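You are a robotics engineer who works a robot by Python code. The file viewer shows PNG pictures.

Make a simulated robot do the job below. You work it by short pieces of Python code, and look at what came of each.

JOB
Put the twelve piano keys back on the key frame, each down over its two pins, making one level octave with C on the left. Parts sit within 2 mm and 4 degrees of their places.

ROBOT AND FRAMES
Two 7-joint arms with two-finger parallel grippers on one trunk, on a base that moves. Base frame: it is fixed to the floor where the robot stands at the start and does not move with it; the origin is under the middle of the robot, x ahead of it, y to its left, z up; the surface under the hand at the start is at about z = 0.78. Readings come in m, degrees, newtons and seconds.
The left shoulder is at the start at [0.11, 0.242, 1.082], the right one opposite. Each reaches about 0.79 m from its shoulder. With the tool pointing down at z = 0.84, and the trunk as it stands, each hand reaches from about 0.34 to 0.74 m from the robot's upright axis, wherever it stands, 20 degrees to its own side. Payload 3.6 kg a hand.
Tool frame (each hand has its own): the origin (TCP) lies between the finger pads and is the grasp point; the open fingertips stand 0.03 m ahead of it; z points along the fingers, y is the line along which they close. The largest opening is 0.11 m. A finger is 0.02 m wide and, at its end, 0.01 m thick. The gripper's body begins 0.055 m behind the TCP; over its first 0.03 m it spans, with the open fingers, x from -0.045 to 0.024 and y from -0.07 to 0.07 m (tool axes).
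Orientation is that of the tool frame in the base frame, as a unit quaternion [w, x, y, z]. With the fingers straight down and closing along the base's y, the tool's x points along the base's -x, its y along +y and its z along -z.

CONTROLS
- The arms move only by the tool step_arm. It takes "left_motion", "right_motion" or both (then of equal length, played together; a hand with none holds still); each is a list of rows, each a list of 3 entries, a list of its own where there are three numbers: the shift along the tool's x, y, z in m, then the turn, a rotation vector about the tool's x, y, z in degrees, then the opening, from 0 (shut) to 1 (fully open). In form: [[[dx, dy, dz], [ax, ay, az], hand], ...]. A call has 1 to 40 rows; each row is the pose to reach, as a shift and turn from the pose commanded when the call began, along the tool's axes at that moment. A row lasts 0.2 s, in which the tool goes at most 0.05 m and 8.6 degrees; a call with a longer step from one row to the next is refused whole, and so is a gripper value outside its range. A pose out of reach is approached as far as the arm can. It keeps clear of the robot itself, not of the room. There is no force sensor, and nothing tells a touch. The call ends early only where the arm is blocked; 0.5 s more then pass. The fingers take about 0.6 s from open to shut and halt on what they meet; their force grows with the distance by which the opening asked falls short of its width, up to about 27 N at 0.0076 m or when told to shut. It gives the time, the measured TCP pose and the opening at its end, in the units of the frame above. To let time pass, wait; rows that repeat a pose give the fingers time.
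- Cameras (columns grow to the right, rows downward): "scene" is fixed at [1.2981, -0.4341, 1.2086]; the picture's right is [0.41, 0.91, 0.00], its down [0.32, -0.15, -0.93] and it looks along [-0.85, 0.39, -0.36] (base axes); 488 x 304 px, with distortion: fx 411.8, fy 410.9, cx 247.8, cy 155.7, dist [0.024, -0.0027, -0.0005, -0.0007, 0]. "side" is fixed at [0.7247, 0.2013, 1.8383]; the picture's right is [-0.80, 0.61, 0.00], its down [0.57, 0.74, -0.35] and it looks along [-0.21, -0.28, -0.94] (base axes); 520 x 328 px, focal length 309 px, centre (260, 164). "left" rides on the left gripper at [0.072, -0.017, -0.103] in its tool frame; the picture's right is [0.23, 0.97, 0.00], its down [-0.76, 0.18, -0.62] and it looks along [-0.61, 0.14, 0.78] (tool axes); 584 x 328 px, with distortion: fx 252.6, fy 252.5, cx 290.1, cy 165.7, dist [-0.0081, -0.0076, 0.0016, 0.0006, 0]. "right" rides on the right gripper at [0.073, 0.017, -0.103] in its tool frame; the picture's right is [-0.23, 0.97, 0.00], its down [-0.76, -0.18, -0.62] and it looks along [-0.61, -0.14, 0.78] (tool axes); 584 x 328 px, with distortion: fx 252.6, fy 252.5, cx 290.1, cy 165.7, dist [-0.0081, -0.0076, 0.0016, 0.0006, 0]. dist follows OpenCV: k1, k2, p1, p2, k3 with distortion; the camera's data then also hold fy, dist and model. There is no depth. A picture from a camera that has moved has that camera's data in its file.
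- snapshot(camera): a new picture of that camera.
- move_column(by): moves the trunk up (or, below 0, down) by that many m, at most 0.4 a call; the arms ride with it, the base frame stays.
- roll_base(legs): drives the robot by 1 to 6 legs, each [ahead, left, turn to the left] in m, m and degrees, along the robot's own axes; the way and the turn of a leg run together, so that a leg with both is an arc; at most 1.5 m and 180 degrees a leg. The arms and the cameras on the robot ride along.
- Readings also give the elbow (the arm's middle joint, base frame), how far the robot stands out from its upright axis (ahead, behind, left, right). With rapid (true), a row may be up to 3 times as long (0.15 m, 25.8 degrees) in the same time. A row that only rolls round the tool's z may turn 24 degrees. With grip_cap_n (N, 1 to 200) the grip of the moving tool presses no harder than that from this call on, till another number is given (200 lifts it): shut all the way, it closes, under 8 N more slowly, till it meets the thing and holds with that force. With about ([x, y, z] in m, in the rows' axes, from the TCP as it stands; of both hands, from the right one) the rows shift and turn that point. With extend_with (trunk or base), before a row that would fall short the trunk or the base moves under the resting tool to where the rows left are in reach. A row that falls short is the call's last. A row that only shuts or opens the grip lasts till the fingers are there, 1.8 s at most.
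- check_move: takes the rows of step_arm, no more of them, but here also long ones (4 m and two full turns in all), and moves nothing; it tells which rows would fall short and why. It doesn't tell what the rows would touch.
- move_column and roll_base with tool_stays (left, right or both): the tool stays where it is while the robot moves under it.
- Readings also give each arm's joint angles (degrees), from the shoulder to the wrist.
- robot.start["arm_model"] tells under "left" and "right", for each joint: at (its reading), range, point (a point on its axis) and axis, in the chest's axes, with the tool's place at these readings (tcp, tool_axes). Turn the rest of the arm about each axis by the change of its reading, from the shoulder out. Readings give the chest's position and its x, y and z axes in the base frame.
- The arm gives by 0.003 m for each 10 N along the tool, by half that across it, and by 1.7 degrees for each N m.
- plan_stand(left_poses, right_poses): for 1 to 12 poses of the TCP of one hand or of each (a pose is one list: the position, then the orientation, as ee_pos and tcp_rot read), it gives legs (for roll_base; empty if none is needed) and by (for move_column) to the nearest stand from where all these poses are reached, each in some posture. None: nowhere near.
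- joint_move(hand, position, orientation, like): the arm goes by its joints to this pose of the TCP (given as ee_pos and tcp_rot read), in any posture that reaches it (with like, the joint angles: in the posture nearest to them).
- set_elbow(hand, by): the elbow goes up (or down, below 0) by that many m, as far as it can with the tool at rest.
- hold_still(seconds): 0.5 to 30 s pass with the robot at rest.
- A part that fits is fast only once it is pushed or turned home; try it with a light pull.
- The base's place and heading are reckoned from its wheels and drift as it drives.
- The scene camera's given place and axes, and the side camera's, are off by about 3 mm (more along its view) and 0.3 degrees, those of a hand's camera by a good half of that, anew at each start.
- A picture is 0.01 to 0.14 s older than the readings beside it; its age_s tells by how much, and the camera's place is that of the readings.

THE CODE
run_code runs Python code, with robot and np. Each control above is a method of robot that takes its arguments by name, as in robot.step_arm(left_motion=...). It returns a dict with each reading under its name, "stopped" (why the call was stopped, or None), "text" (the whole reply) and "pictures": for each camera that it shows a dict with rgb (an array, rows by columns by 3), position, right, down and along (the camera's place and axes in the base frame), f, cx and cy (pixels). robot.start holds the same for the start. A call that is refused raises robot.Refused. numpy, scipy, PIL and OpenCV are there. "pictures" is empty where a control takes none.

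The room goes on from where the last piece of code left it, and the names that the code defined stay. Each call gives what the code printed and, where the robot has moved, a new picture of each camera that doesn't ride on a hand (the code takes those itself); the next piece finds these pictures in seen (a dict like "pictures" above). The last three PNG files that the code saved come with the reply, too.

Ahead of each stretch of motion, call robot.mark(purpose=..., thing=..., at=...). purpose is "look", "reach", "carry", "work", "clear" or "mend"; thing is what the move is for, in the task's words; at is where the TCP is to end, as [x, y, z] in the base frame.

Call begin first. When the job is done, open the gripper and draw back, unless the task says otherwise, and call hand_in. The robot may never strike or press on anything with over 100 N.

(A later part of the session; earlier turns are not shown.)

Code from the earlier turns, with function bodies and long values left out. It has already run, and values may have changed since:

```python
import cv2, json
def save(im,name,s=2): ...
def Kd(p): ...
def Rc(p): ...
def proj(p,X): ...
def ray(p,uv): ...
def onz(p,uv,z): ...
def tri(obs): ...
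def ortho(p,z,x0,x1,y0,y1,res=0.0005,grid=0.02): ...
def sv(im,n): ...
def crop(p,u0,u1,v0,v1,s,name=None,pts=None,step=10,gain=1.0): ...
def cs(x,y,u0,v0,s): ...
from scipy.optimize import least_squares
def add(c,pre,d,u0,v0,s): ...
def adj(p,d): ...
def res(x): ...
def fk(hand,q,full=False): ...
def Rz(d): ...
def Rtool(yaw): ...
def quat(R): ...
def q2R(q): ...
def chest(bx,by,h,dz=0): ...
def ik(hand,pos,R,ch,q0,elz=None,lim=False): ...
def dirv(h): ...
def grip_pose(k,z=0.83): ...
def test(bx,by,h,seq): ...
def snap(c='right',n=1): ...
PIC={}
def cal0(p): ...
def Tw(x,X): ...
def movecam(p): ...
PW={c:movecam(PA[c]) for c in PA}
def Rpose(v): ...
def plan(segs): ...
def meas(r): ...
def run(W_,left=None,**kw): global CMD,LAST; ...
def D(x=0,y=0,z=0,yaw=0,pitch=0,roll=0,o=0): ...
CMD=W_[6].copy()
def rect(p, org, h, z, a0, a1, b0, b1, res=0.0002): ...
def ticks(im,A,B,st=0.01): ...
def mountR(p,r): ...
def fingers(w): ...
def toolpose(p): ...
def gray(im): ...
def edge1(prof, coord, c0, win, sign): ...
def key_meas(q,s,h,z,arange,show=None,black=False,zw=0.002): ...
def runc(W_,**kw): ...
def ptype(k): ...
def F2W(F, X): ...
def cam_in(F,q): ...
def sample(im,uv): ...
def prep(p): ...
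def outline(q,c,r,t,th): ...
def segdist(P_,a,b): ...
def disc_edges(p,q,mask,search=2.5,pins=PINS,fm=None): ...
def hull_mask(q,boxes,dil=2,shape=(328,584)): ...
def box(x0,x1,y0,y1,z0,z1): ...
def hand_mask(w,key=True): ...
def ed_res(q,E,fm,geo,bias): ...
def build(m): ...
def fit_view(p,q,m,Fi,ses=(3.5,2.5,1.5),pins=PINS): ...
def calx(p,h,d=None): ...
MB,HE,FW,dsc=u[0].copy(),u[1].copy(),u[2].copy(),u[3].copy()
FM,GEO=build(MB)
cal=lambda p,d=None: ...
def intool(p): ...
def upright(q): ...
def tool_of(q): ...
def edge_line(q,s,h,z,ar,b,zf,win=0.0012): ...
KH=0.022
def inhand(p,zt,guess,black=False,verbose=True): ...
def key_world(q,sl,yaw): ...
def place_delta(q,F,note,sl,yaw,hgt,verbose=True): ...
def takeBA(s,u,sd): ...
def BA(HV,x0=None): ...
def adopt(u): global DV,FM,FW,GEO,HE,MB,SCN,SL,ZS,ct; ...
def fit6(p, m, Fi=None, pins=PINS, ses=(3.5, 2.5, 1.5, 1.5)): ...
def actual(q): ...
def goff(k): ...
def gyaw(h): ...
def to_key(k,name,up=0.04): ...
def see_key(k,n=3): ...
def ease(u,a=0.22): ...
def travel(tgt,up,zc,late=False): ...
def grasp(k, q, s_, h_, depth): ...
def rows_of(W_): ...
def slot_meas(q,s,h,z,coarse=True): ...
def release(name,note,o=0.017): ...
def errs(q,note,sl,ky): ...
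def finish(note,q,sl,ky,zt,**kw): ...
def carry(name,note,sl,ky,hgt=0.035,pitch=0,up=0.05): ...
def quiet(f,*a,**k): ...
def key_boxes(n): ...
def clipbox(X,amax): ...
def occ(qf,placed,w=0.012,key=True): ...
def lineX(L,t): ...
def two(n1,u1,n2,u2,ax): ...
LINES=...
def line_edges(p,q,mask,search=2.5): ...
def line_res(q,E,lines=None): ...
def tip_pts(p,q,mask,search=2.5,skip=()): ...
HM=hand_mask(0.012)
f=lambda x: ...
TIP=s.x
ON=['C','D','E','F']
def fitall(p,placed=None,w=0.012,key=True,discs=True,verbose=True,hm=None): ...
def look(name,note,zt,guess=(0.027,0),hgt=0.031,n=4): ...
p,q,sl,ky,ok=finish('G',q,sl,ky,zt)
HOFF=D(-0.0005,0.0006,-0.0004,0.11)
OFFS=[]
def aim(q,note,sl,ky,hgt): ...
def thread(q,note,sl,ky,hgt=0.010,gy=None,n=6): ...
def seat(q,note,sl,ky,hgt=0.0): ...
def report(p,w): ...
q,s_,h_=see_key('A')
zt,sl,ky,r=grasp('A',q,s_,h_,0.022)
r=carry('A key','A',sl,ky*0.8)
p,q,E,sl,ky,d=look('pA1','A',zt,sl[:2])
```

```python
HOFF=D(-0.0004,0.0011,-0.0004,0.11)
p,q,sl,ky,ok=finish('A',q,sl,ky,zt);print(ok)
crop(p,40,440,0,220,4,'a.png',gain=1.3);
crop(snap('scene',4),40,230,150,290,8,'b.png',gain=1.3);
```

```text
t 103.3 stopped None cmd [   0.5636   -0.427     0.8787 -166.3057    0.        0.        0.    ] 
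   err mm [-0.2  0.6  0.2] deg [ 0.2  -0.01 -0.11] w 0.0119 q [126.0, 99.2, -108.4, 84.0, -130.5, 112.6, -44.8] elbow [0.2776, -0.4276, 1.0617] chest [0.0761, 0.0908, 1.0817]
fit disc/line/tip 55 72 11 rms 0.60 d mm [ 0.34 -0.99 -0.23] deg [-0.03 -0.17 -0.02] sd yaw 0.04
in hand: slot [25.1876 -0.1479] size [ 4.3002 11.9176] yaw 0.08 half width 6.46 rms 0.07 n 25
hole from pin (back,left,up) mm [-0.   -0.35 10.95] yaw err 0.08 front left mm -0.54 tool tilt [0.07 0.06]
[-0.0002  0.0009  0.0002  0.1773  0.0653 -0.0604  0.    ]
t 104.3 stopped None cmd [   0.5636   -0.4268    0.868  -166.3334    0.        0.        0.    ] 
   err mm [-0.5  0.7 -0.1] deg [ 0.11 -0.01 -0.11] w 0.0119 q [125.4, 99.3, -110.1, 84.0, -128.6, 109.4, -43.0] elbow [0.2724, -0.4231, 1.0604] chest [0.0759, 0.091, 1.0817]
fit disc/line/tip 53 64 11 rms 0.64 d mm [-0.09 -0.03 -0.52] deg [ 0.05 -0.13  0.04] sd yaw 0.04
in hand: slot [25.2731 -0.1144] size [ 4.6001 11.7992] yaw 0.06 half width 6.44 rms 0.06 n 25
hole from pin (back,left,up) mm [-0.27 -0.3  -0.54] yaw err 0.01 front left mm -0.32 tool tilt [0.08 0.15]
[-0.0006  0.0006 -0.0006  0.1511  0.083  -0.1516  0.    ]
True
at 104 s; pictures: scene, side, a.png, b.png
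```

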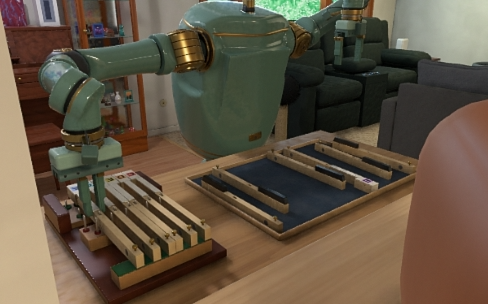

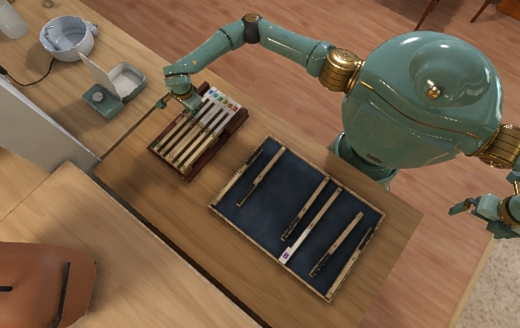

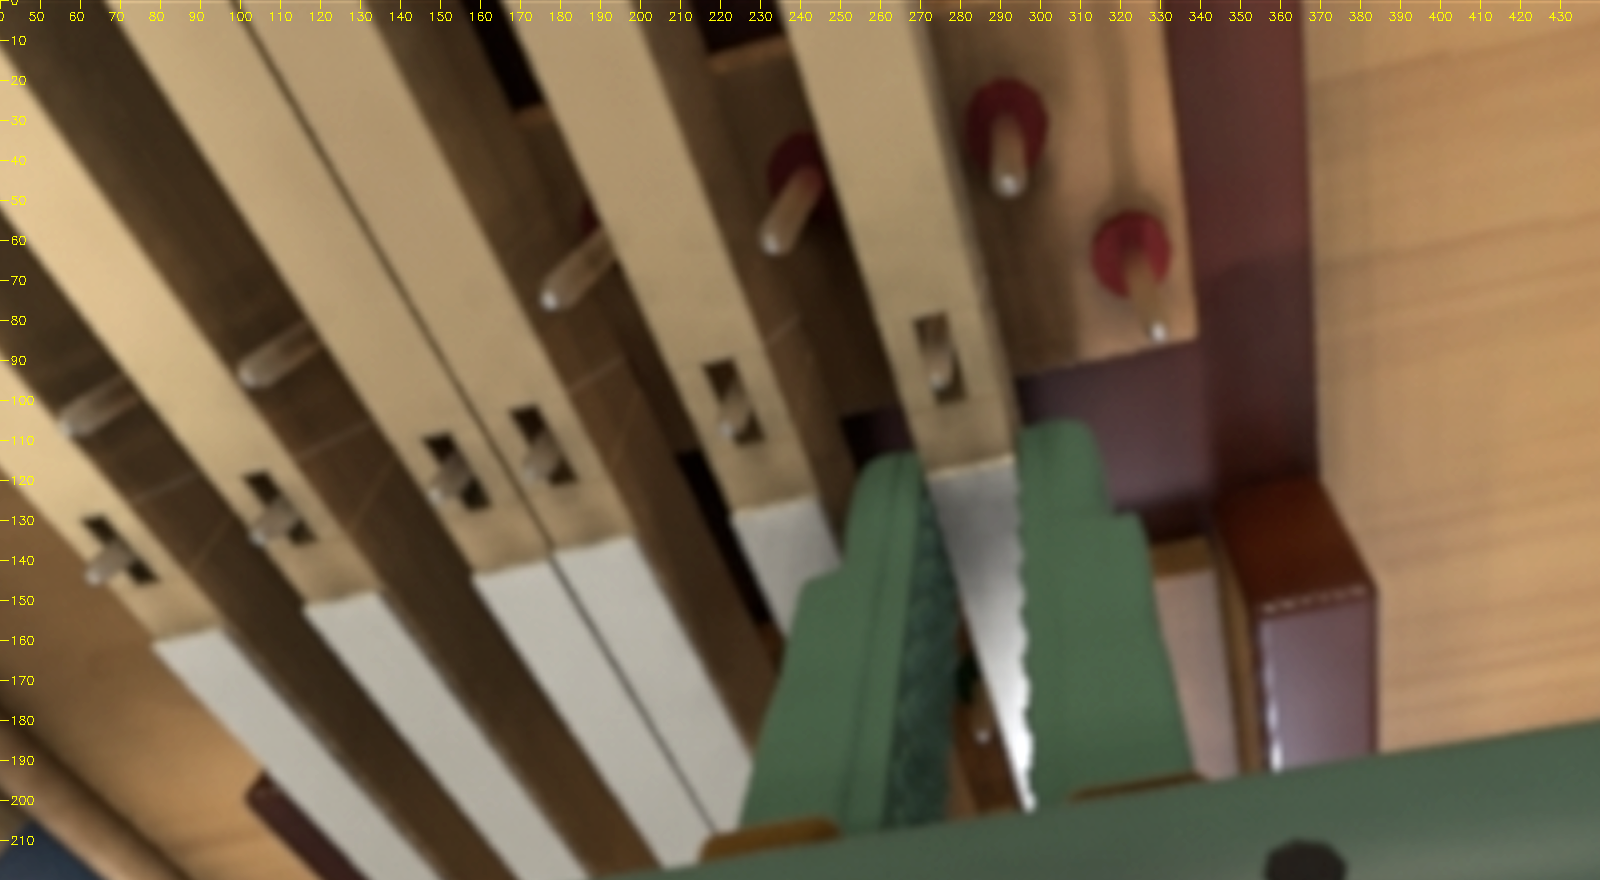

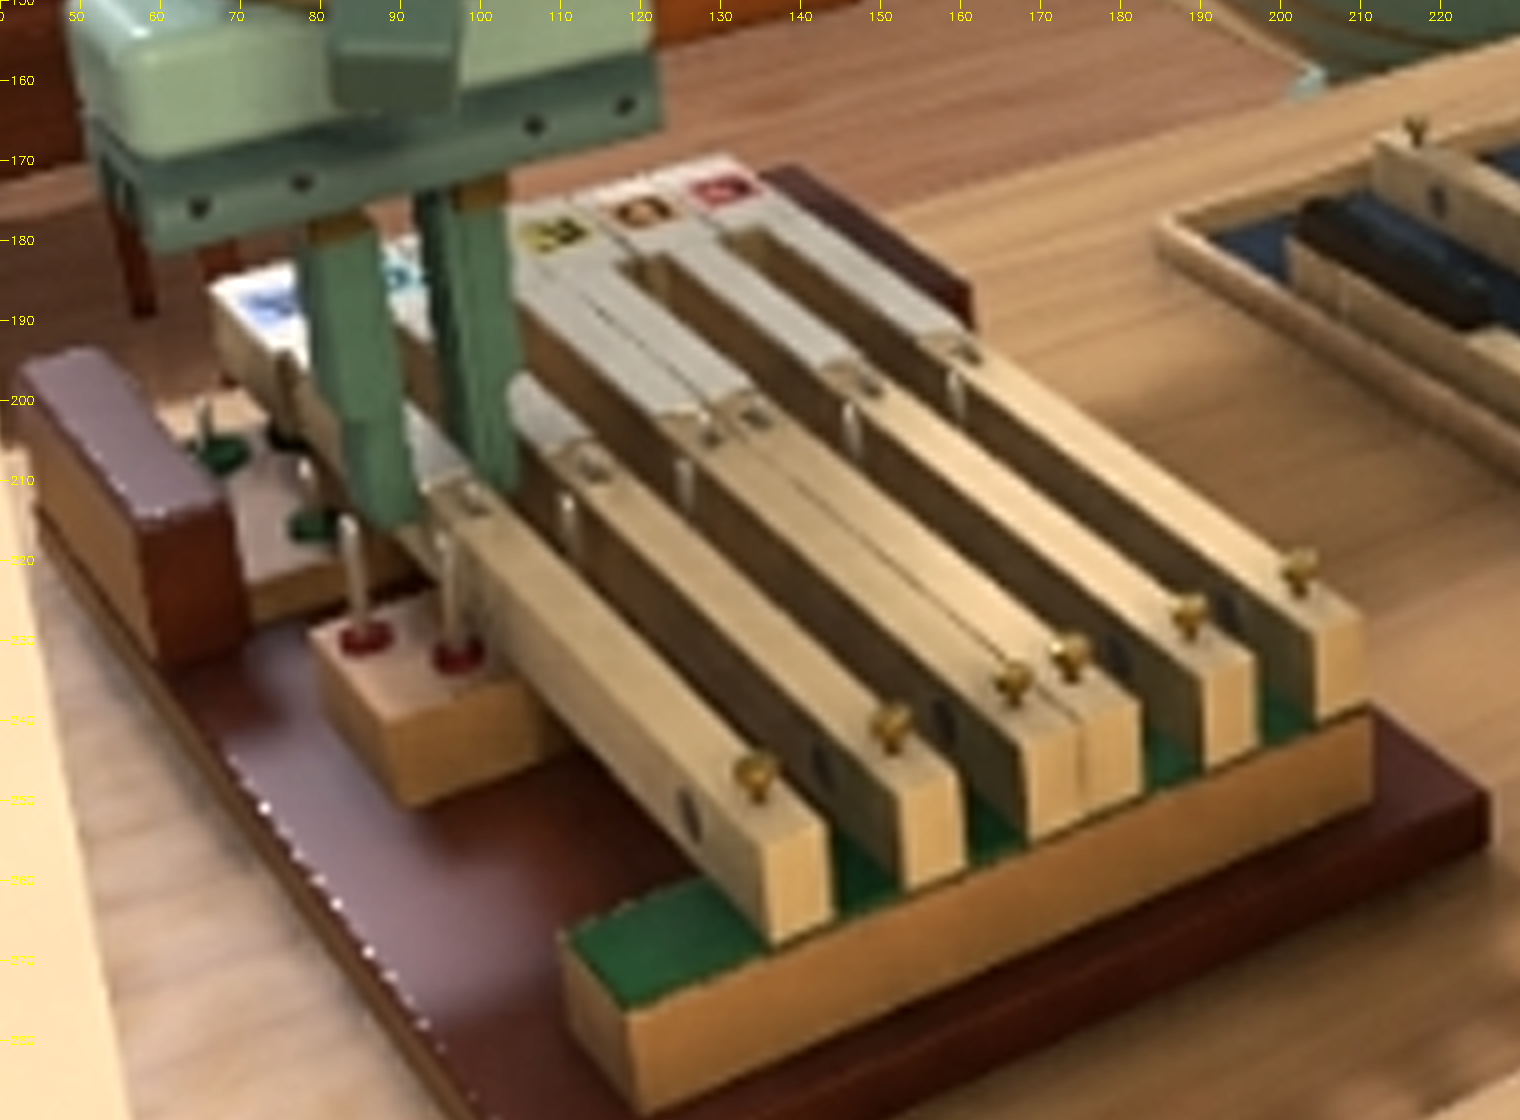

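```python
p=release('A key','A');ON.append('A');report(p,0.017)
r=to_key('B','B key')
q,s_,h_=see_key('B')
print(onz(PW['side'],[[100,160],[92,172]],0.78))
```

```text
t 105.0 stopped None cmd [   0.5636   -0.4268    0.868  -166.3334    0.        0.        0.017 ] 
   err mm [ 1.3 -1.2  0.7] deg [ 0.11 -0.01 -0.11] w 0.017 q [125.4, 99.3, -110.1, 83.8, -128.6, 109.4, -43.1] elbow [0.273, -0.4294, 1.0584] chest [0.0761, 0.0907, 1.0817]
slots from pins {'C': [0.1, 0.2], 'D': [0.6, 0.1], 'E': [-0.3, -0.2], 'F': [0.6, 0.1], 'G': [0.5, 0.3], 'A': [-0.0, -0.4]}
t 111.8 stopped None cmd [ 0.5096  0.1596  0.866  11.766   0.      0.      0.02  ] 
   err mm [0.  2.  0.3] deg [-0.17  0.01  0.11] w 0.0203 q [115.6, 23.9, -108.0, 97.7, -108.3, 89.9, -126.3] elbow [0.4873, -0.1206, 1.1254] chest [0.076, 0.0902, 1.082]
slot [0.4844 0.1537] size 4.08 x 11.57 stick width 14.47 centre off -0.67 h 191.37 rms 0.09 n 16
vs earlier [-0.8 -0.8] -0.4
[[ 0.9296 -0.5073  0.78  ]
 [ 0.9747 -0.4832  0.78  ]]
at 112 s; pictures: scene, side, a.png
```

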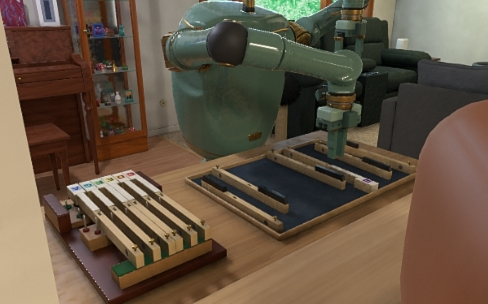

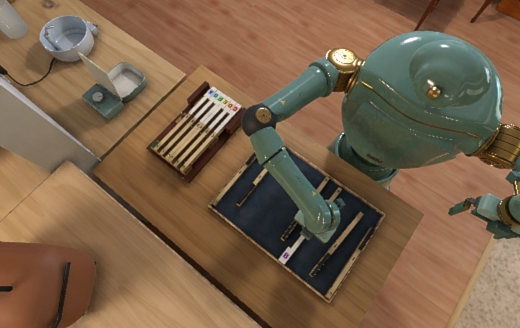

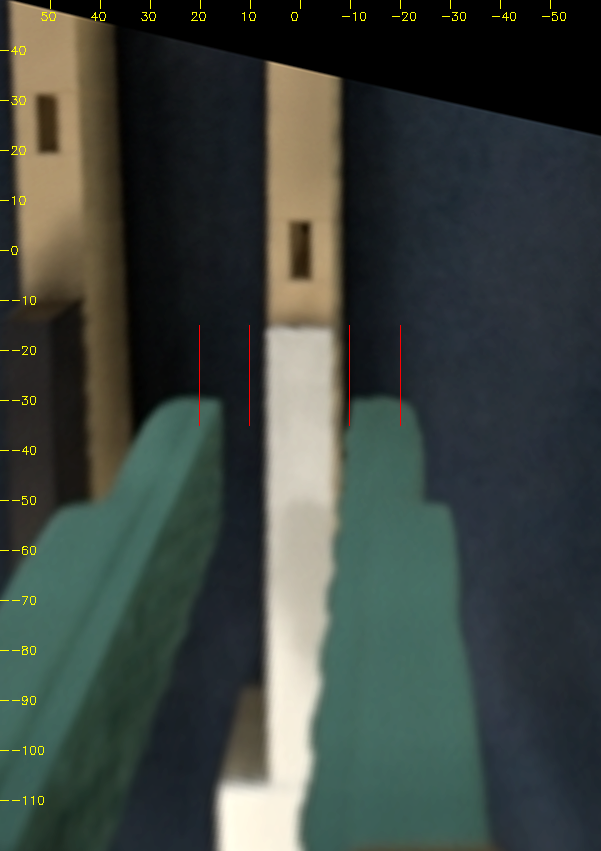

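```python
zt,sl,ky,r=grasp('B',q,s_,h_+0.15,0.022)
assert 0.0105<r['right_width']<0.0135 and abs(sl[1])<0.001
r=carry('B key','B',sl,ky*0.8)
p,q,E,sl,ky,d=look('pB1','B',zt,sl[:2]);print(actual(q)-CMD)
crop(p,20,420,0,230,4,'a.png',pts=[e[2] for e in E],gain=1.3);
```

```text
t 113.6 stopped None cmd [ 0.5088  0.1584  0.829  11.6103  0.      0.      0.    ] 
   err mm [0.3 1.  0.7] deg [-0.02  0.13  0.1 ] w 0.0119 q [111.6, 23.6, -109.6, 97.1, -110.8, 86.4, -124.3] elbow [0.4888, -0.1166, 1.1036] chest [0.076, 0.0902, 1.082]
z cmd/cam/read 0.8290061104887548 0.8296306088783422 0.8297 zt -0.022318708217577088 width 0.0119
in hand: slot [25.5719 -0.2485] size [ 4.2964 11.7724] yaw -0.18 half width 6.40 rms 0.04 n 25
t 120.6 stopped None cmd [   0.57     -0.4536    0.9034 -166.091     0.        0.        0.    ] 
   err mm [-1.7  0.8 -0.6] deg [ 0.1  -0.04 -0.34] w 0.0119 q [124.4, 97.5, -103.3, 77.0, -133.5, 117.4, -53.0] elbow [0.2797, -0.425, 1.0676] chest [0.0759, 0.0899, 1.082]
fit disc/line/tip 6 68 9 rms 1.13 d mm [ 0.39  0.48 -0.73] deg [-0.08  0.02  0.17] sd yaw 0.06
in hand: slot [25.3939 -0.2359] size [ 4.0773 11.799 ] yaw -0.12 half width 6.39 rms 0.05 n 25
hole from pin (back,left,up) mm [-0.86 -0.2  33.97] yaw err 0.12 front left mm -0.48 tool tilt [-0.08  0.31]
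[-0.001   0.0009 -0.0014  0.2112 -0.0786 -0.3131  0.    ]
at 121 s; pictures: scene, side, a.png
```

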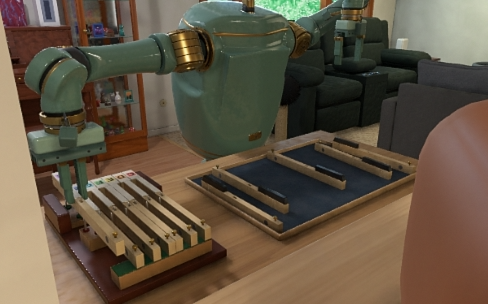

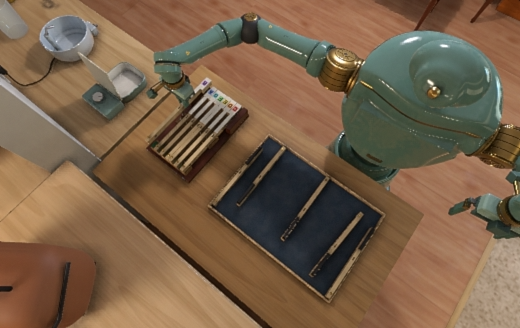

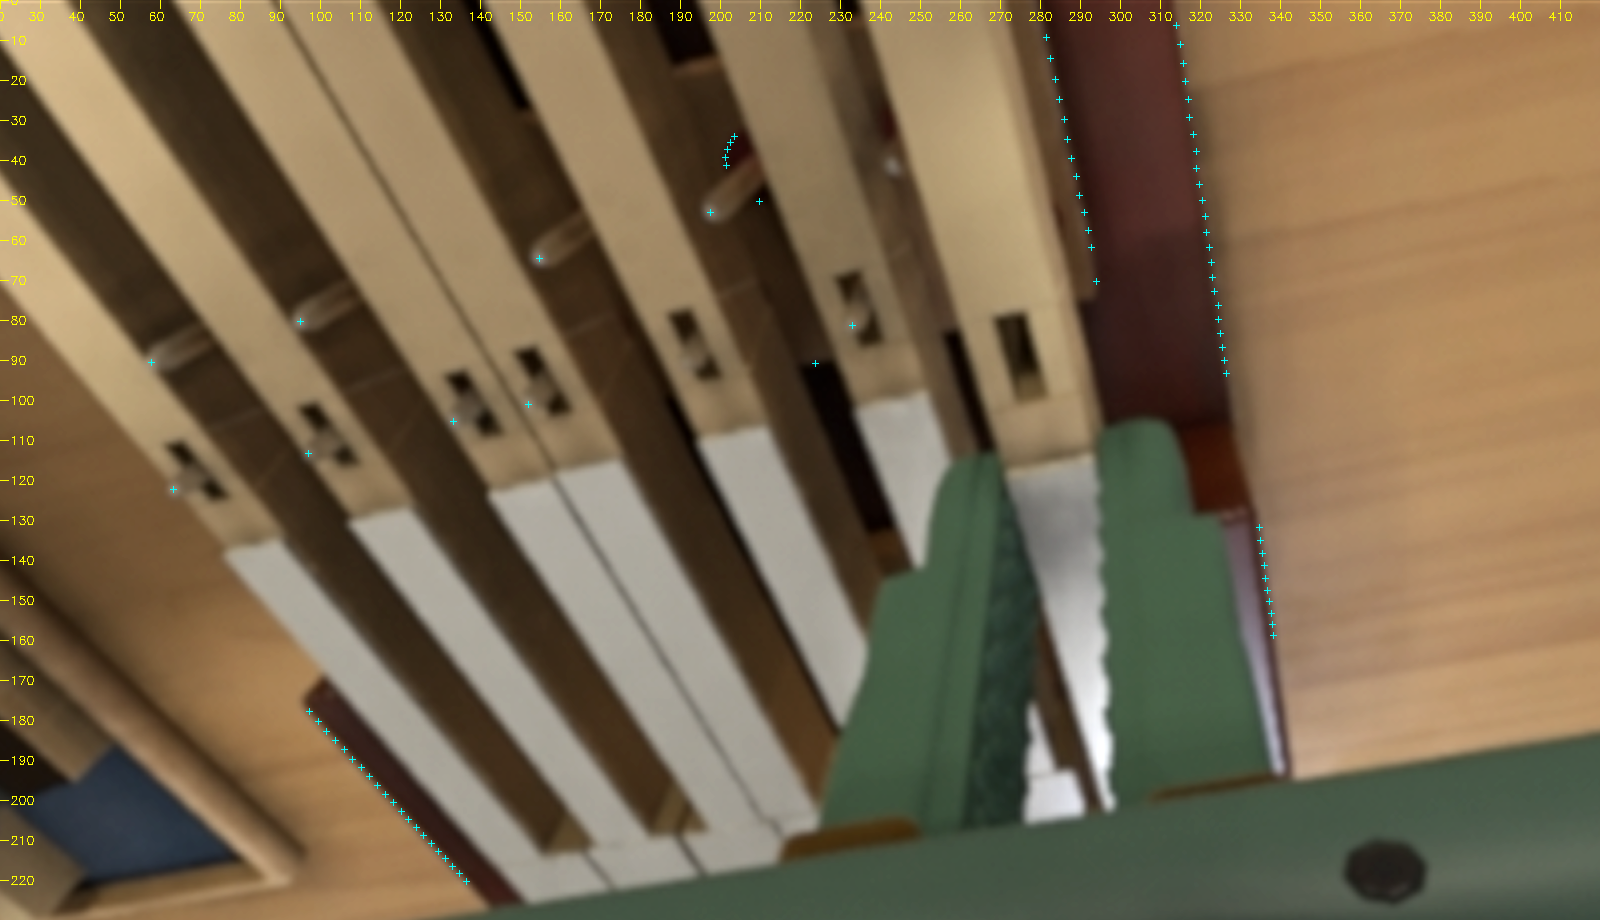

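```python
qf=cam_in(FW,q);m=occ(qf,ON);L=line_edges(p,qf,m,2.0)
for k in LINES:
    l=[e for e in L if e[0]==k]
    if l: print(k,np.round(line_res(qf,l),1))
print([(k,tuple(np.round(proj(qf,FM[k]+TIP)-uv,1).tolist()),int(z)) for k,uv,z in tip_pts(p,qf,HM)])
for n in ['pG1','pA1','pA2','pA3','pB1']: report(PIC[n],0.012)
```

```text
baseR [-0.5 -0.5 -0.5 -0.5 -0.2  0.  -0.5 -0.5 -0.3 -0.2 -0.3 -0.1 -0.2 -0.3 -0.5  0.1  0.1 -0.3 -0.1 -0.2 -0.3 -0.2 -0.3]
cheekR [0.1 0.2 0.2 0.1 0.1 0.  0.1 0.  0.  0.1]
cheekL [ 0.1  0.1  0.1  0.1  0.1  0.   0.1  0.   0.   0.1  0.   0.   0.   0.  -0.   0.   0.  -0.1 -0.  -0.1]
railR [0.5 0.7 1.1 1.3 1.2 1.  1.1 1.1 1.  1.2 1.2 1.1 1.2 1.1]
railF [-0.3]
[('bC', (-0.2, 0.1), 15), ('bC#', (0.0, 0.3), 11), ('bD', (0.2, 0.6), 12), ('bD#', (-0.1, 0.2), 17), ('bE', (0.3, -0.2), 17), ('bF', (0.3, -0.6), 12), ('bF#', (0.2, -0.3), 26), ('bG#', (0.6, 0.0), 22), ('bA', (0.0, 0.0), 12)]
slots from pins {'C': [0.2, 0.4], 'D': [0.6, 0.2], 'E': [-0.3, -0.2], 'F': [0.5, 0.2], 'G': [0.3, -0.7], 'A': [-5.7, -0.3]}
slots from pins {'C': [0.2, 0.4], 'D': [0.7, 0.2], 'E': [-0.2, -0.1], 'F': [0.7, 0.1], 'G': [0.5, 0.0], 'A': [0.1, -0.4]}
slots from pins {'C': [0.3, 0.3], 'D': [0.6, 0.2], 'E': [-0.3, -0.2], 'F': [0.6, 0.1], 'G': [0.5, 0.0], 'A': [1.8, 1.3]}
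slots from pins {'C': [0.1, 0.3], 'D': [0.6, 0.1], 'E': [-0.3, -0.2], 'F': [0.6, 0.1], 'G': [0.4, 0.0], 'A': [-0.1, -0.3]}
slots from pins {'C': [-0.0, 0.2], 'D': [0.4, 0.2], 'E': [-0.4, -0.1], 'F': [0.5, 0.2], 'G': [0.4, 0.5], 'A': [-0.2, -0.2]}
at 121 s; pictures: none, as the robot has not moved
```

```python
SOFF={'C':(0.15,0.3),'D':(0.6,0.15),'E':(-0.3,-0.2),'F':(0.6,0.1),'G':(0.45,0.05),'A':(0.0,-0.35)}
def fitall(p,placed=None,w=0.012,key=True,discs=True,verbose=True,hm=None,slots=True):
    placed=ON if placed is None else placed;x=np.zeros(7);hm=hand_mask(w,key) if hm is None else hm
    hd=cv2.dilate(hm.astype(np.uint8),np.ones((13,9),np.uint8))>0
    for it,se in enumerate((4.5,3.0,2.0,1.5)):
        qf=cam_in(FW,cal(p,x[:6]));m=hm.copy()
        if placed: m|=hull_mask(qf,[clipbox(b,qf['position'][0]+0.02) for n in placed for b in key_boxes(n)],1)
        E=disc_edges(p,qf,m,min(se,3.5)) if discs else [];L=line_edges(p,qf,m,se);T=tip_pts(p,qf,hm,max(se,2.0))
        if qf['position'][1]<-0.079: L=[e for e in L if e[0]!='railR']
        SP=[]
        if it>=2 and slots:
            for n in placed:
                if n not in SOFF: continue
                X=FM['b'+n]+[SOFF[n][0]/1e3,SOFF[n][1]/1e3,KH];uv=proj(qf,X)
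                if 12<uv[0]<570 and 16<uv[1]<175 and not hd[int(uv[1]),int(uv[0])]:
                    s1,sz=slot_meas(qf,X[:2],0,KH,False)
                    if np.abs(s1-X[:2]).max()<0.001: SP.append((X,proj(qf,np.r_[s1,KH])))
        def f(x):
            qf=cam_in(FW,cal(p,x[:6]));r=[x/np.r_[[0.0012]*3,np.radians([0.1,0.1,0.15]),0.15]]
            r.append(ed_res(qf,E,FM,GEO,x[6]+0.08)/0.35 if E else np.zeros(0));r.append(line_res(qf,L)/0.4)
            if T: r.append(((proj(qf,[FM[k]+TIP for k,_,_ in T])-np.array([t[1] for t in T]))/[0.25,0.55]).ravel())
            if SP: r.append(((proj(qf,[a for a,b in SP])-np.array([b for a,b in SP]))/0.22).ravel())
            return np.concatenate(r)
        s=least_squares(f,x,loss='soft_l1',x_scale=[1e-3]*6+[.3]);x=s.x
    sd=np.sqrt(np.diag(np.linalg.inv(s.jac.T@s.jac)))
    if verbose: print('fit disc/line/tip/slot',len(E),len(L),len(T),len(SP),'rms %.2f'%np.std(s.fun),'d mm',np.round(x[:3]*1e3,2),'deg',np.round(np.degrees(x[3:6]),2),'sd yaw %.2f'%np.degrees(sd[5]))
    return cal(p,x[:6]),[(0,0,e[2]) for e in E]+[(0,0,e[2]) for e in L]+[(0,0,t[1]) for t in T]+[(0,0,b) for a,b in SP]
q,E=fitall(PIC['pB1']);d=place_delta(q,FW,'B',sl,ky,0.01)
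e,ye=errs(q,'B',sl,ky);assert abs(e[0]+0.00086)<0.0004 and abs(e[1]+0.0002)<0.0004
p,q,sl,ky,ok=finish('B',q,sl,ky,zt);print(ok)
crop(p,20,420,0,230,4,'a.png',gain=1.3);
crop(snap('scene',4),30,230,150,290,8,'b.png',gain=1.3);
```

```text
fit disc/line/tip/slot 5 57 9 6 rms 0.56 d mm [ 0.36  0.24 -0.77] deg [ 0.   -0.04  0.07] sd yaw 0.05
hole from pin (back,left,up) mm [-0.89 -0.42 33.96] yaw err 0.02 front left mm -0.46 tool tilt [-0.    0.25]
t 122.0 stopped None cmd [   0.5706   -0.4531    0.8792 -166.111     0.        0.        0.    ] 
   err mm [-0.1  0.8  1.4] deg [ 0.12 -0.14 -0.21] w 0.0119 q [128.7, 97.7, -111.1, 76.9, -130.4, 112.1, -50.0] elbow [0.2813, -0.4265, 1.0626] chest [0.0761, 0.09, 1.0815]
fit disc/line/tip/slot 8 43 10 6 rms 0.64 d mm [ 0.7   0.35 -1.16] deg [ 0.07 -0.12  0.07] sd yaw 0.05
in hand: slot [25.4198 -0.2753] size [ 4.1474 11.8296] yaw -0.11 half width 6.46 rms 0.07 n 25
hole from pin (back,left,up) mm [ 0.48  0.23 10.  ] yaw err 0.02 front left mm 0.18 tool tilt [-0.01  0.21]
[-0.0005  0.0012 -0.0011  0.1132 -0.0117 -0.2084  0.    ]
t 123.2 stopped None cmd [   0.5702   -0.4533    0.869  -166.1297    0.        0.        0.    ] 
   err mm [-0.1  1.4  0.9] deg [ 0.14 -0.04 -0.34] w 0.0119 q [128.2, 98.0, -112.3, 77.2, -128.8, 109.5, -48.7] elbow [0.2796, -0.4231, 1.0586] chest [0.0761, 0.09, 1.0815]
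fit disc/line/tip/slot 9 43 10 6 rms 0.68 d mm [-0.48  1.56 -0.42] deg [ 0.06 -0.21  0.07] sd yaw 0.04
in hand: slot [25.4891 -0.2577] size [ 4.4158 11.6634] yaw -0.08 half width 6.46 rms 0.05 n 25
hole from pin (back,left,up) mm [-0.33  0.14  0.48] yaw err 0.05 front left mm 0.03 tool tilt [0.18 0.27]
[-0.0011  0.0011 -0.0005  0.131   0.1778 -0.2717  0.    ]
True
at 123 s; pictures: scene, side, a.png, b.png
```

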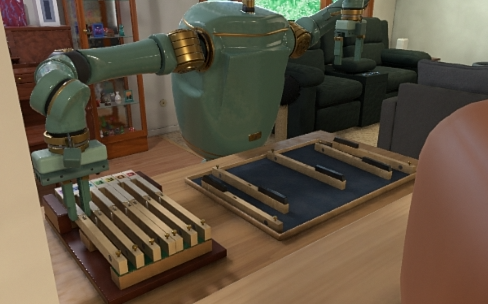

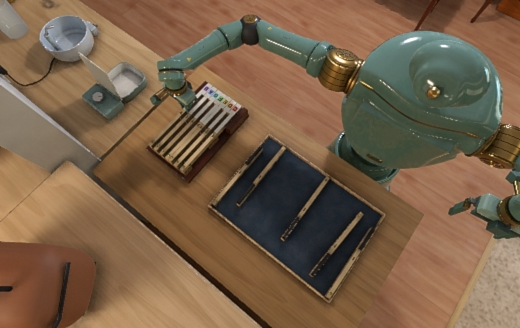

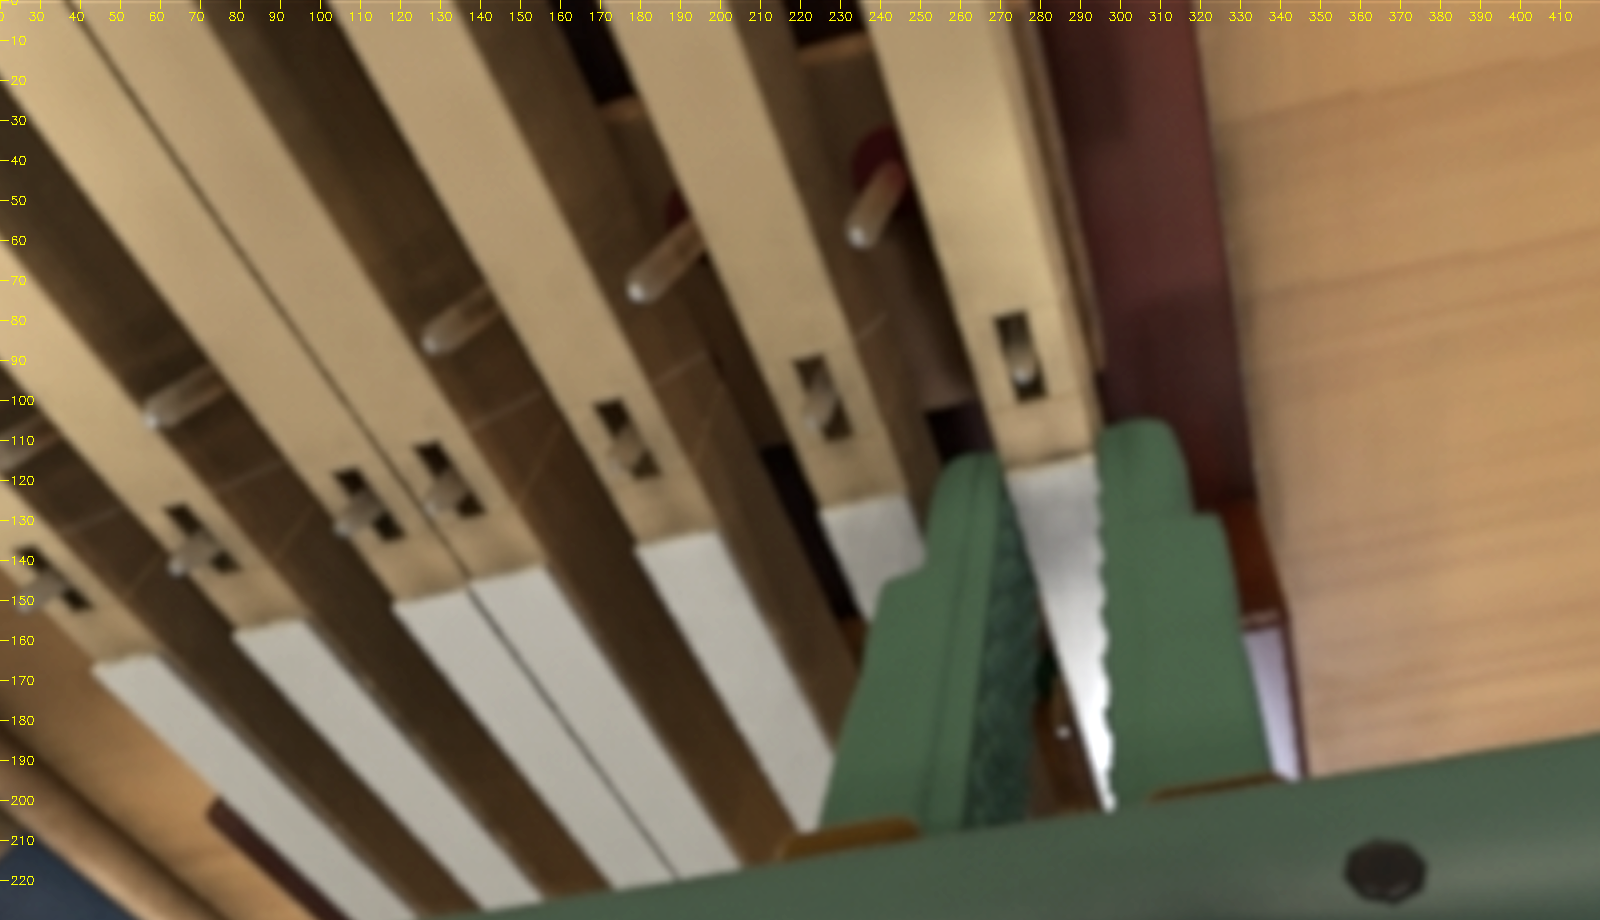

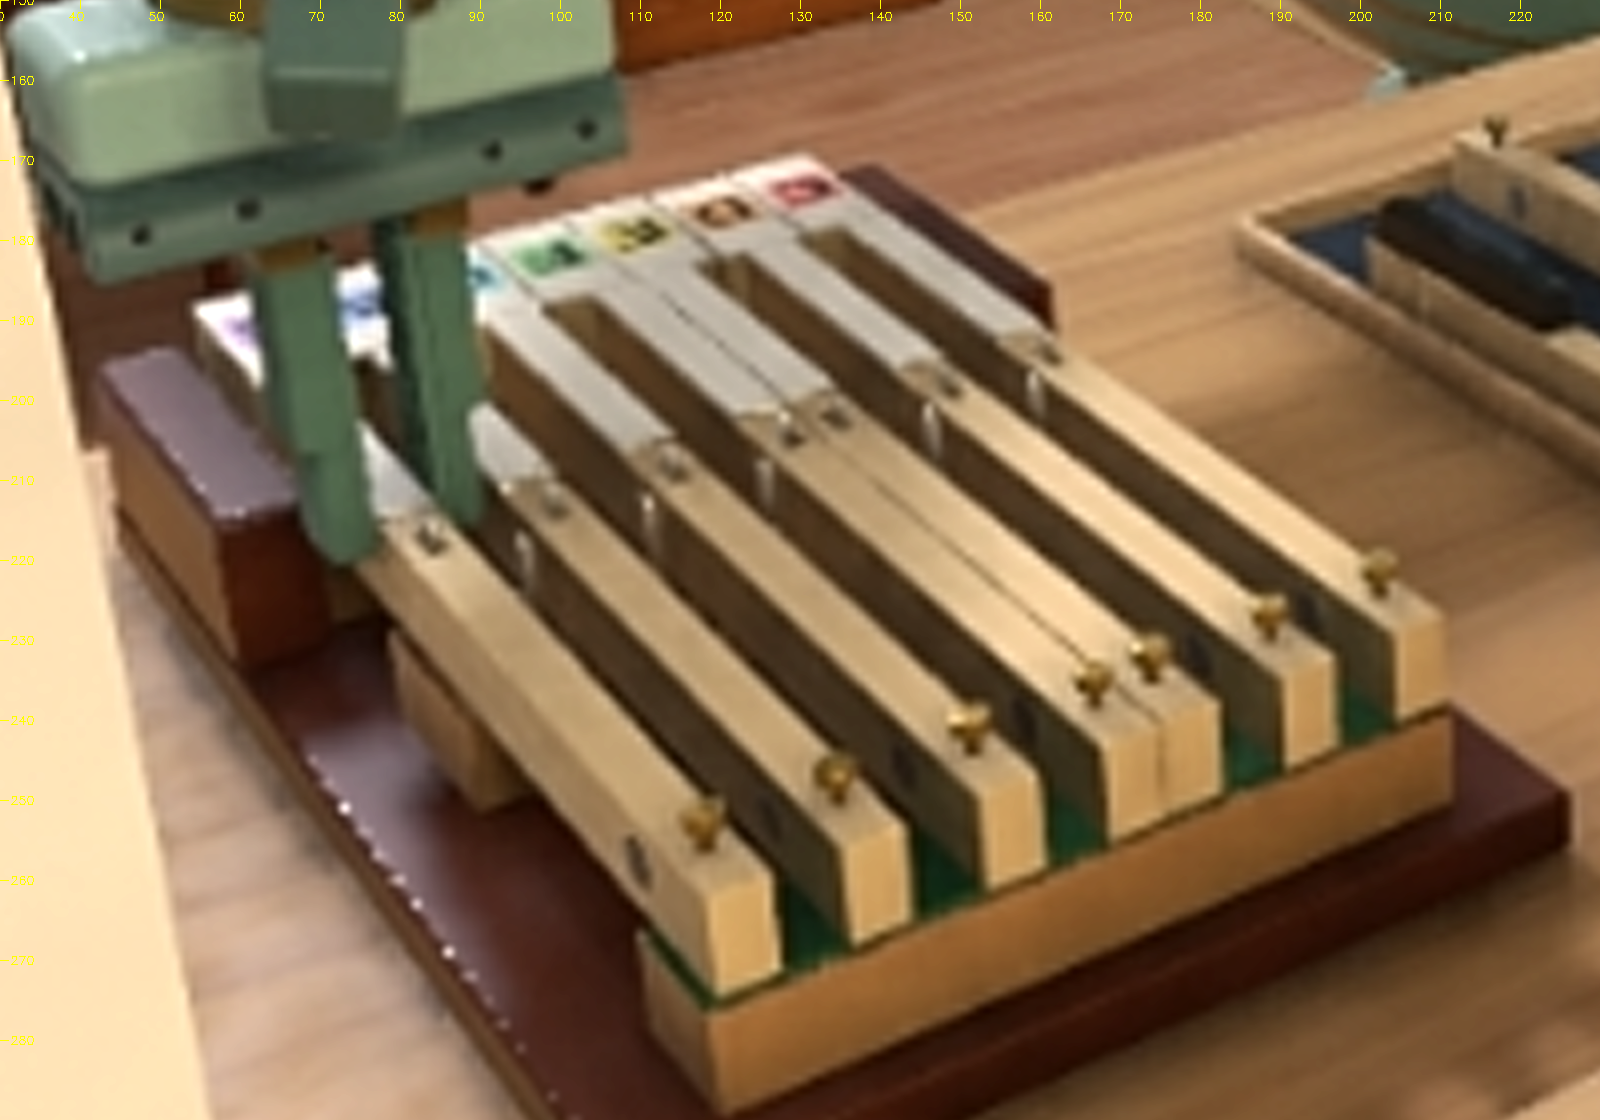

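```python
p=release('B key','B');ON.append('B');report(p,0.017)
r=to_key('k1','black key')
q,s_,h_=see_key('k1')
crop(PIC['hk1'],200,400,0,220,6,'b.png',gain=2.0);
crop(PIC['gE'],180,420,0,220,6,'c.png',gain=2.2);
```

```text
t 123.9 stopped None cmd [   0.5702   -0.4533    0.869  -166.1297    0.        0.        0.017 ] 
   err mm [-0.2  1.2 -0.2] deg [ 0.14 -0.16 -0.33] w 0.017 q [128.1, 97.8, -112.3, 77.0, -128.8, 109.5, -48.8] elbow [0.2827, -0.425, 1.062] chest [0.0761, 0.0902, 1.0815]
slots from pins {'C': [0.1, 0.3], 'D': [0.6, 0.2], 'E': [-0.3, -0.2], 'F': [0.6, 0.1], 'G': [0.5, 0.2], 'A': [0.0, -0.0], 'B': [-0.3, -0.0]}
t 127.2 stopped None cmd [   0.5117   -0.1527    0.872  -166.5589    0.        0.        0.02  ] 
   err mm [-1.4  1.2 -0.8] deg [ 0.23 -0.01 -0.11] w 0.0204 q [126.8, 81.7, -118.8, 123.6, -121.7, 99.6, 17.7] elbow [0.351, -0.3915, 1.0991] chest [0.0729, 0.0899, 1.0897]
slot [ 0.5585 -0.1418] size 4.03 x 11.70 stick width 13.60 centre off -0.34 h 13.93 rms 0.07 n 13
vs earlier [-0.9 -0.6] 0.49
at 127 s; pictures: scene, side, a.png, b.png, c.png
```

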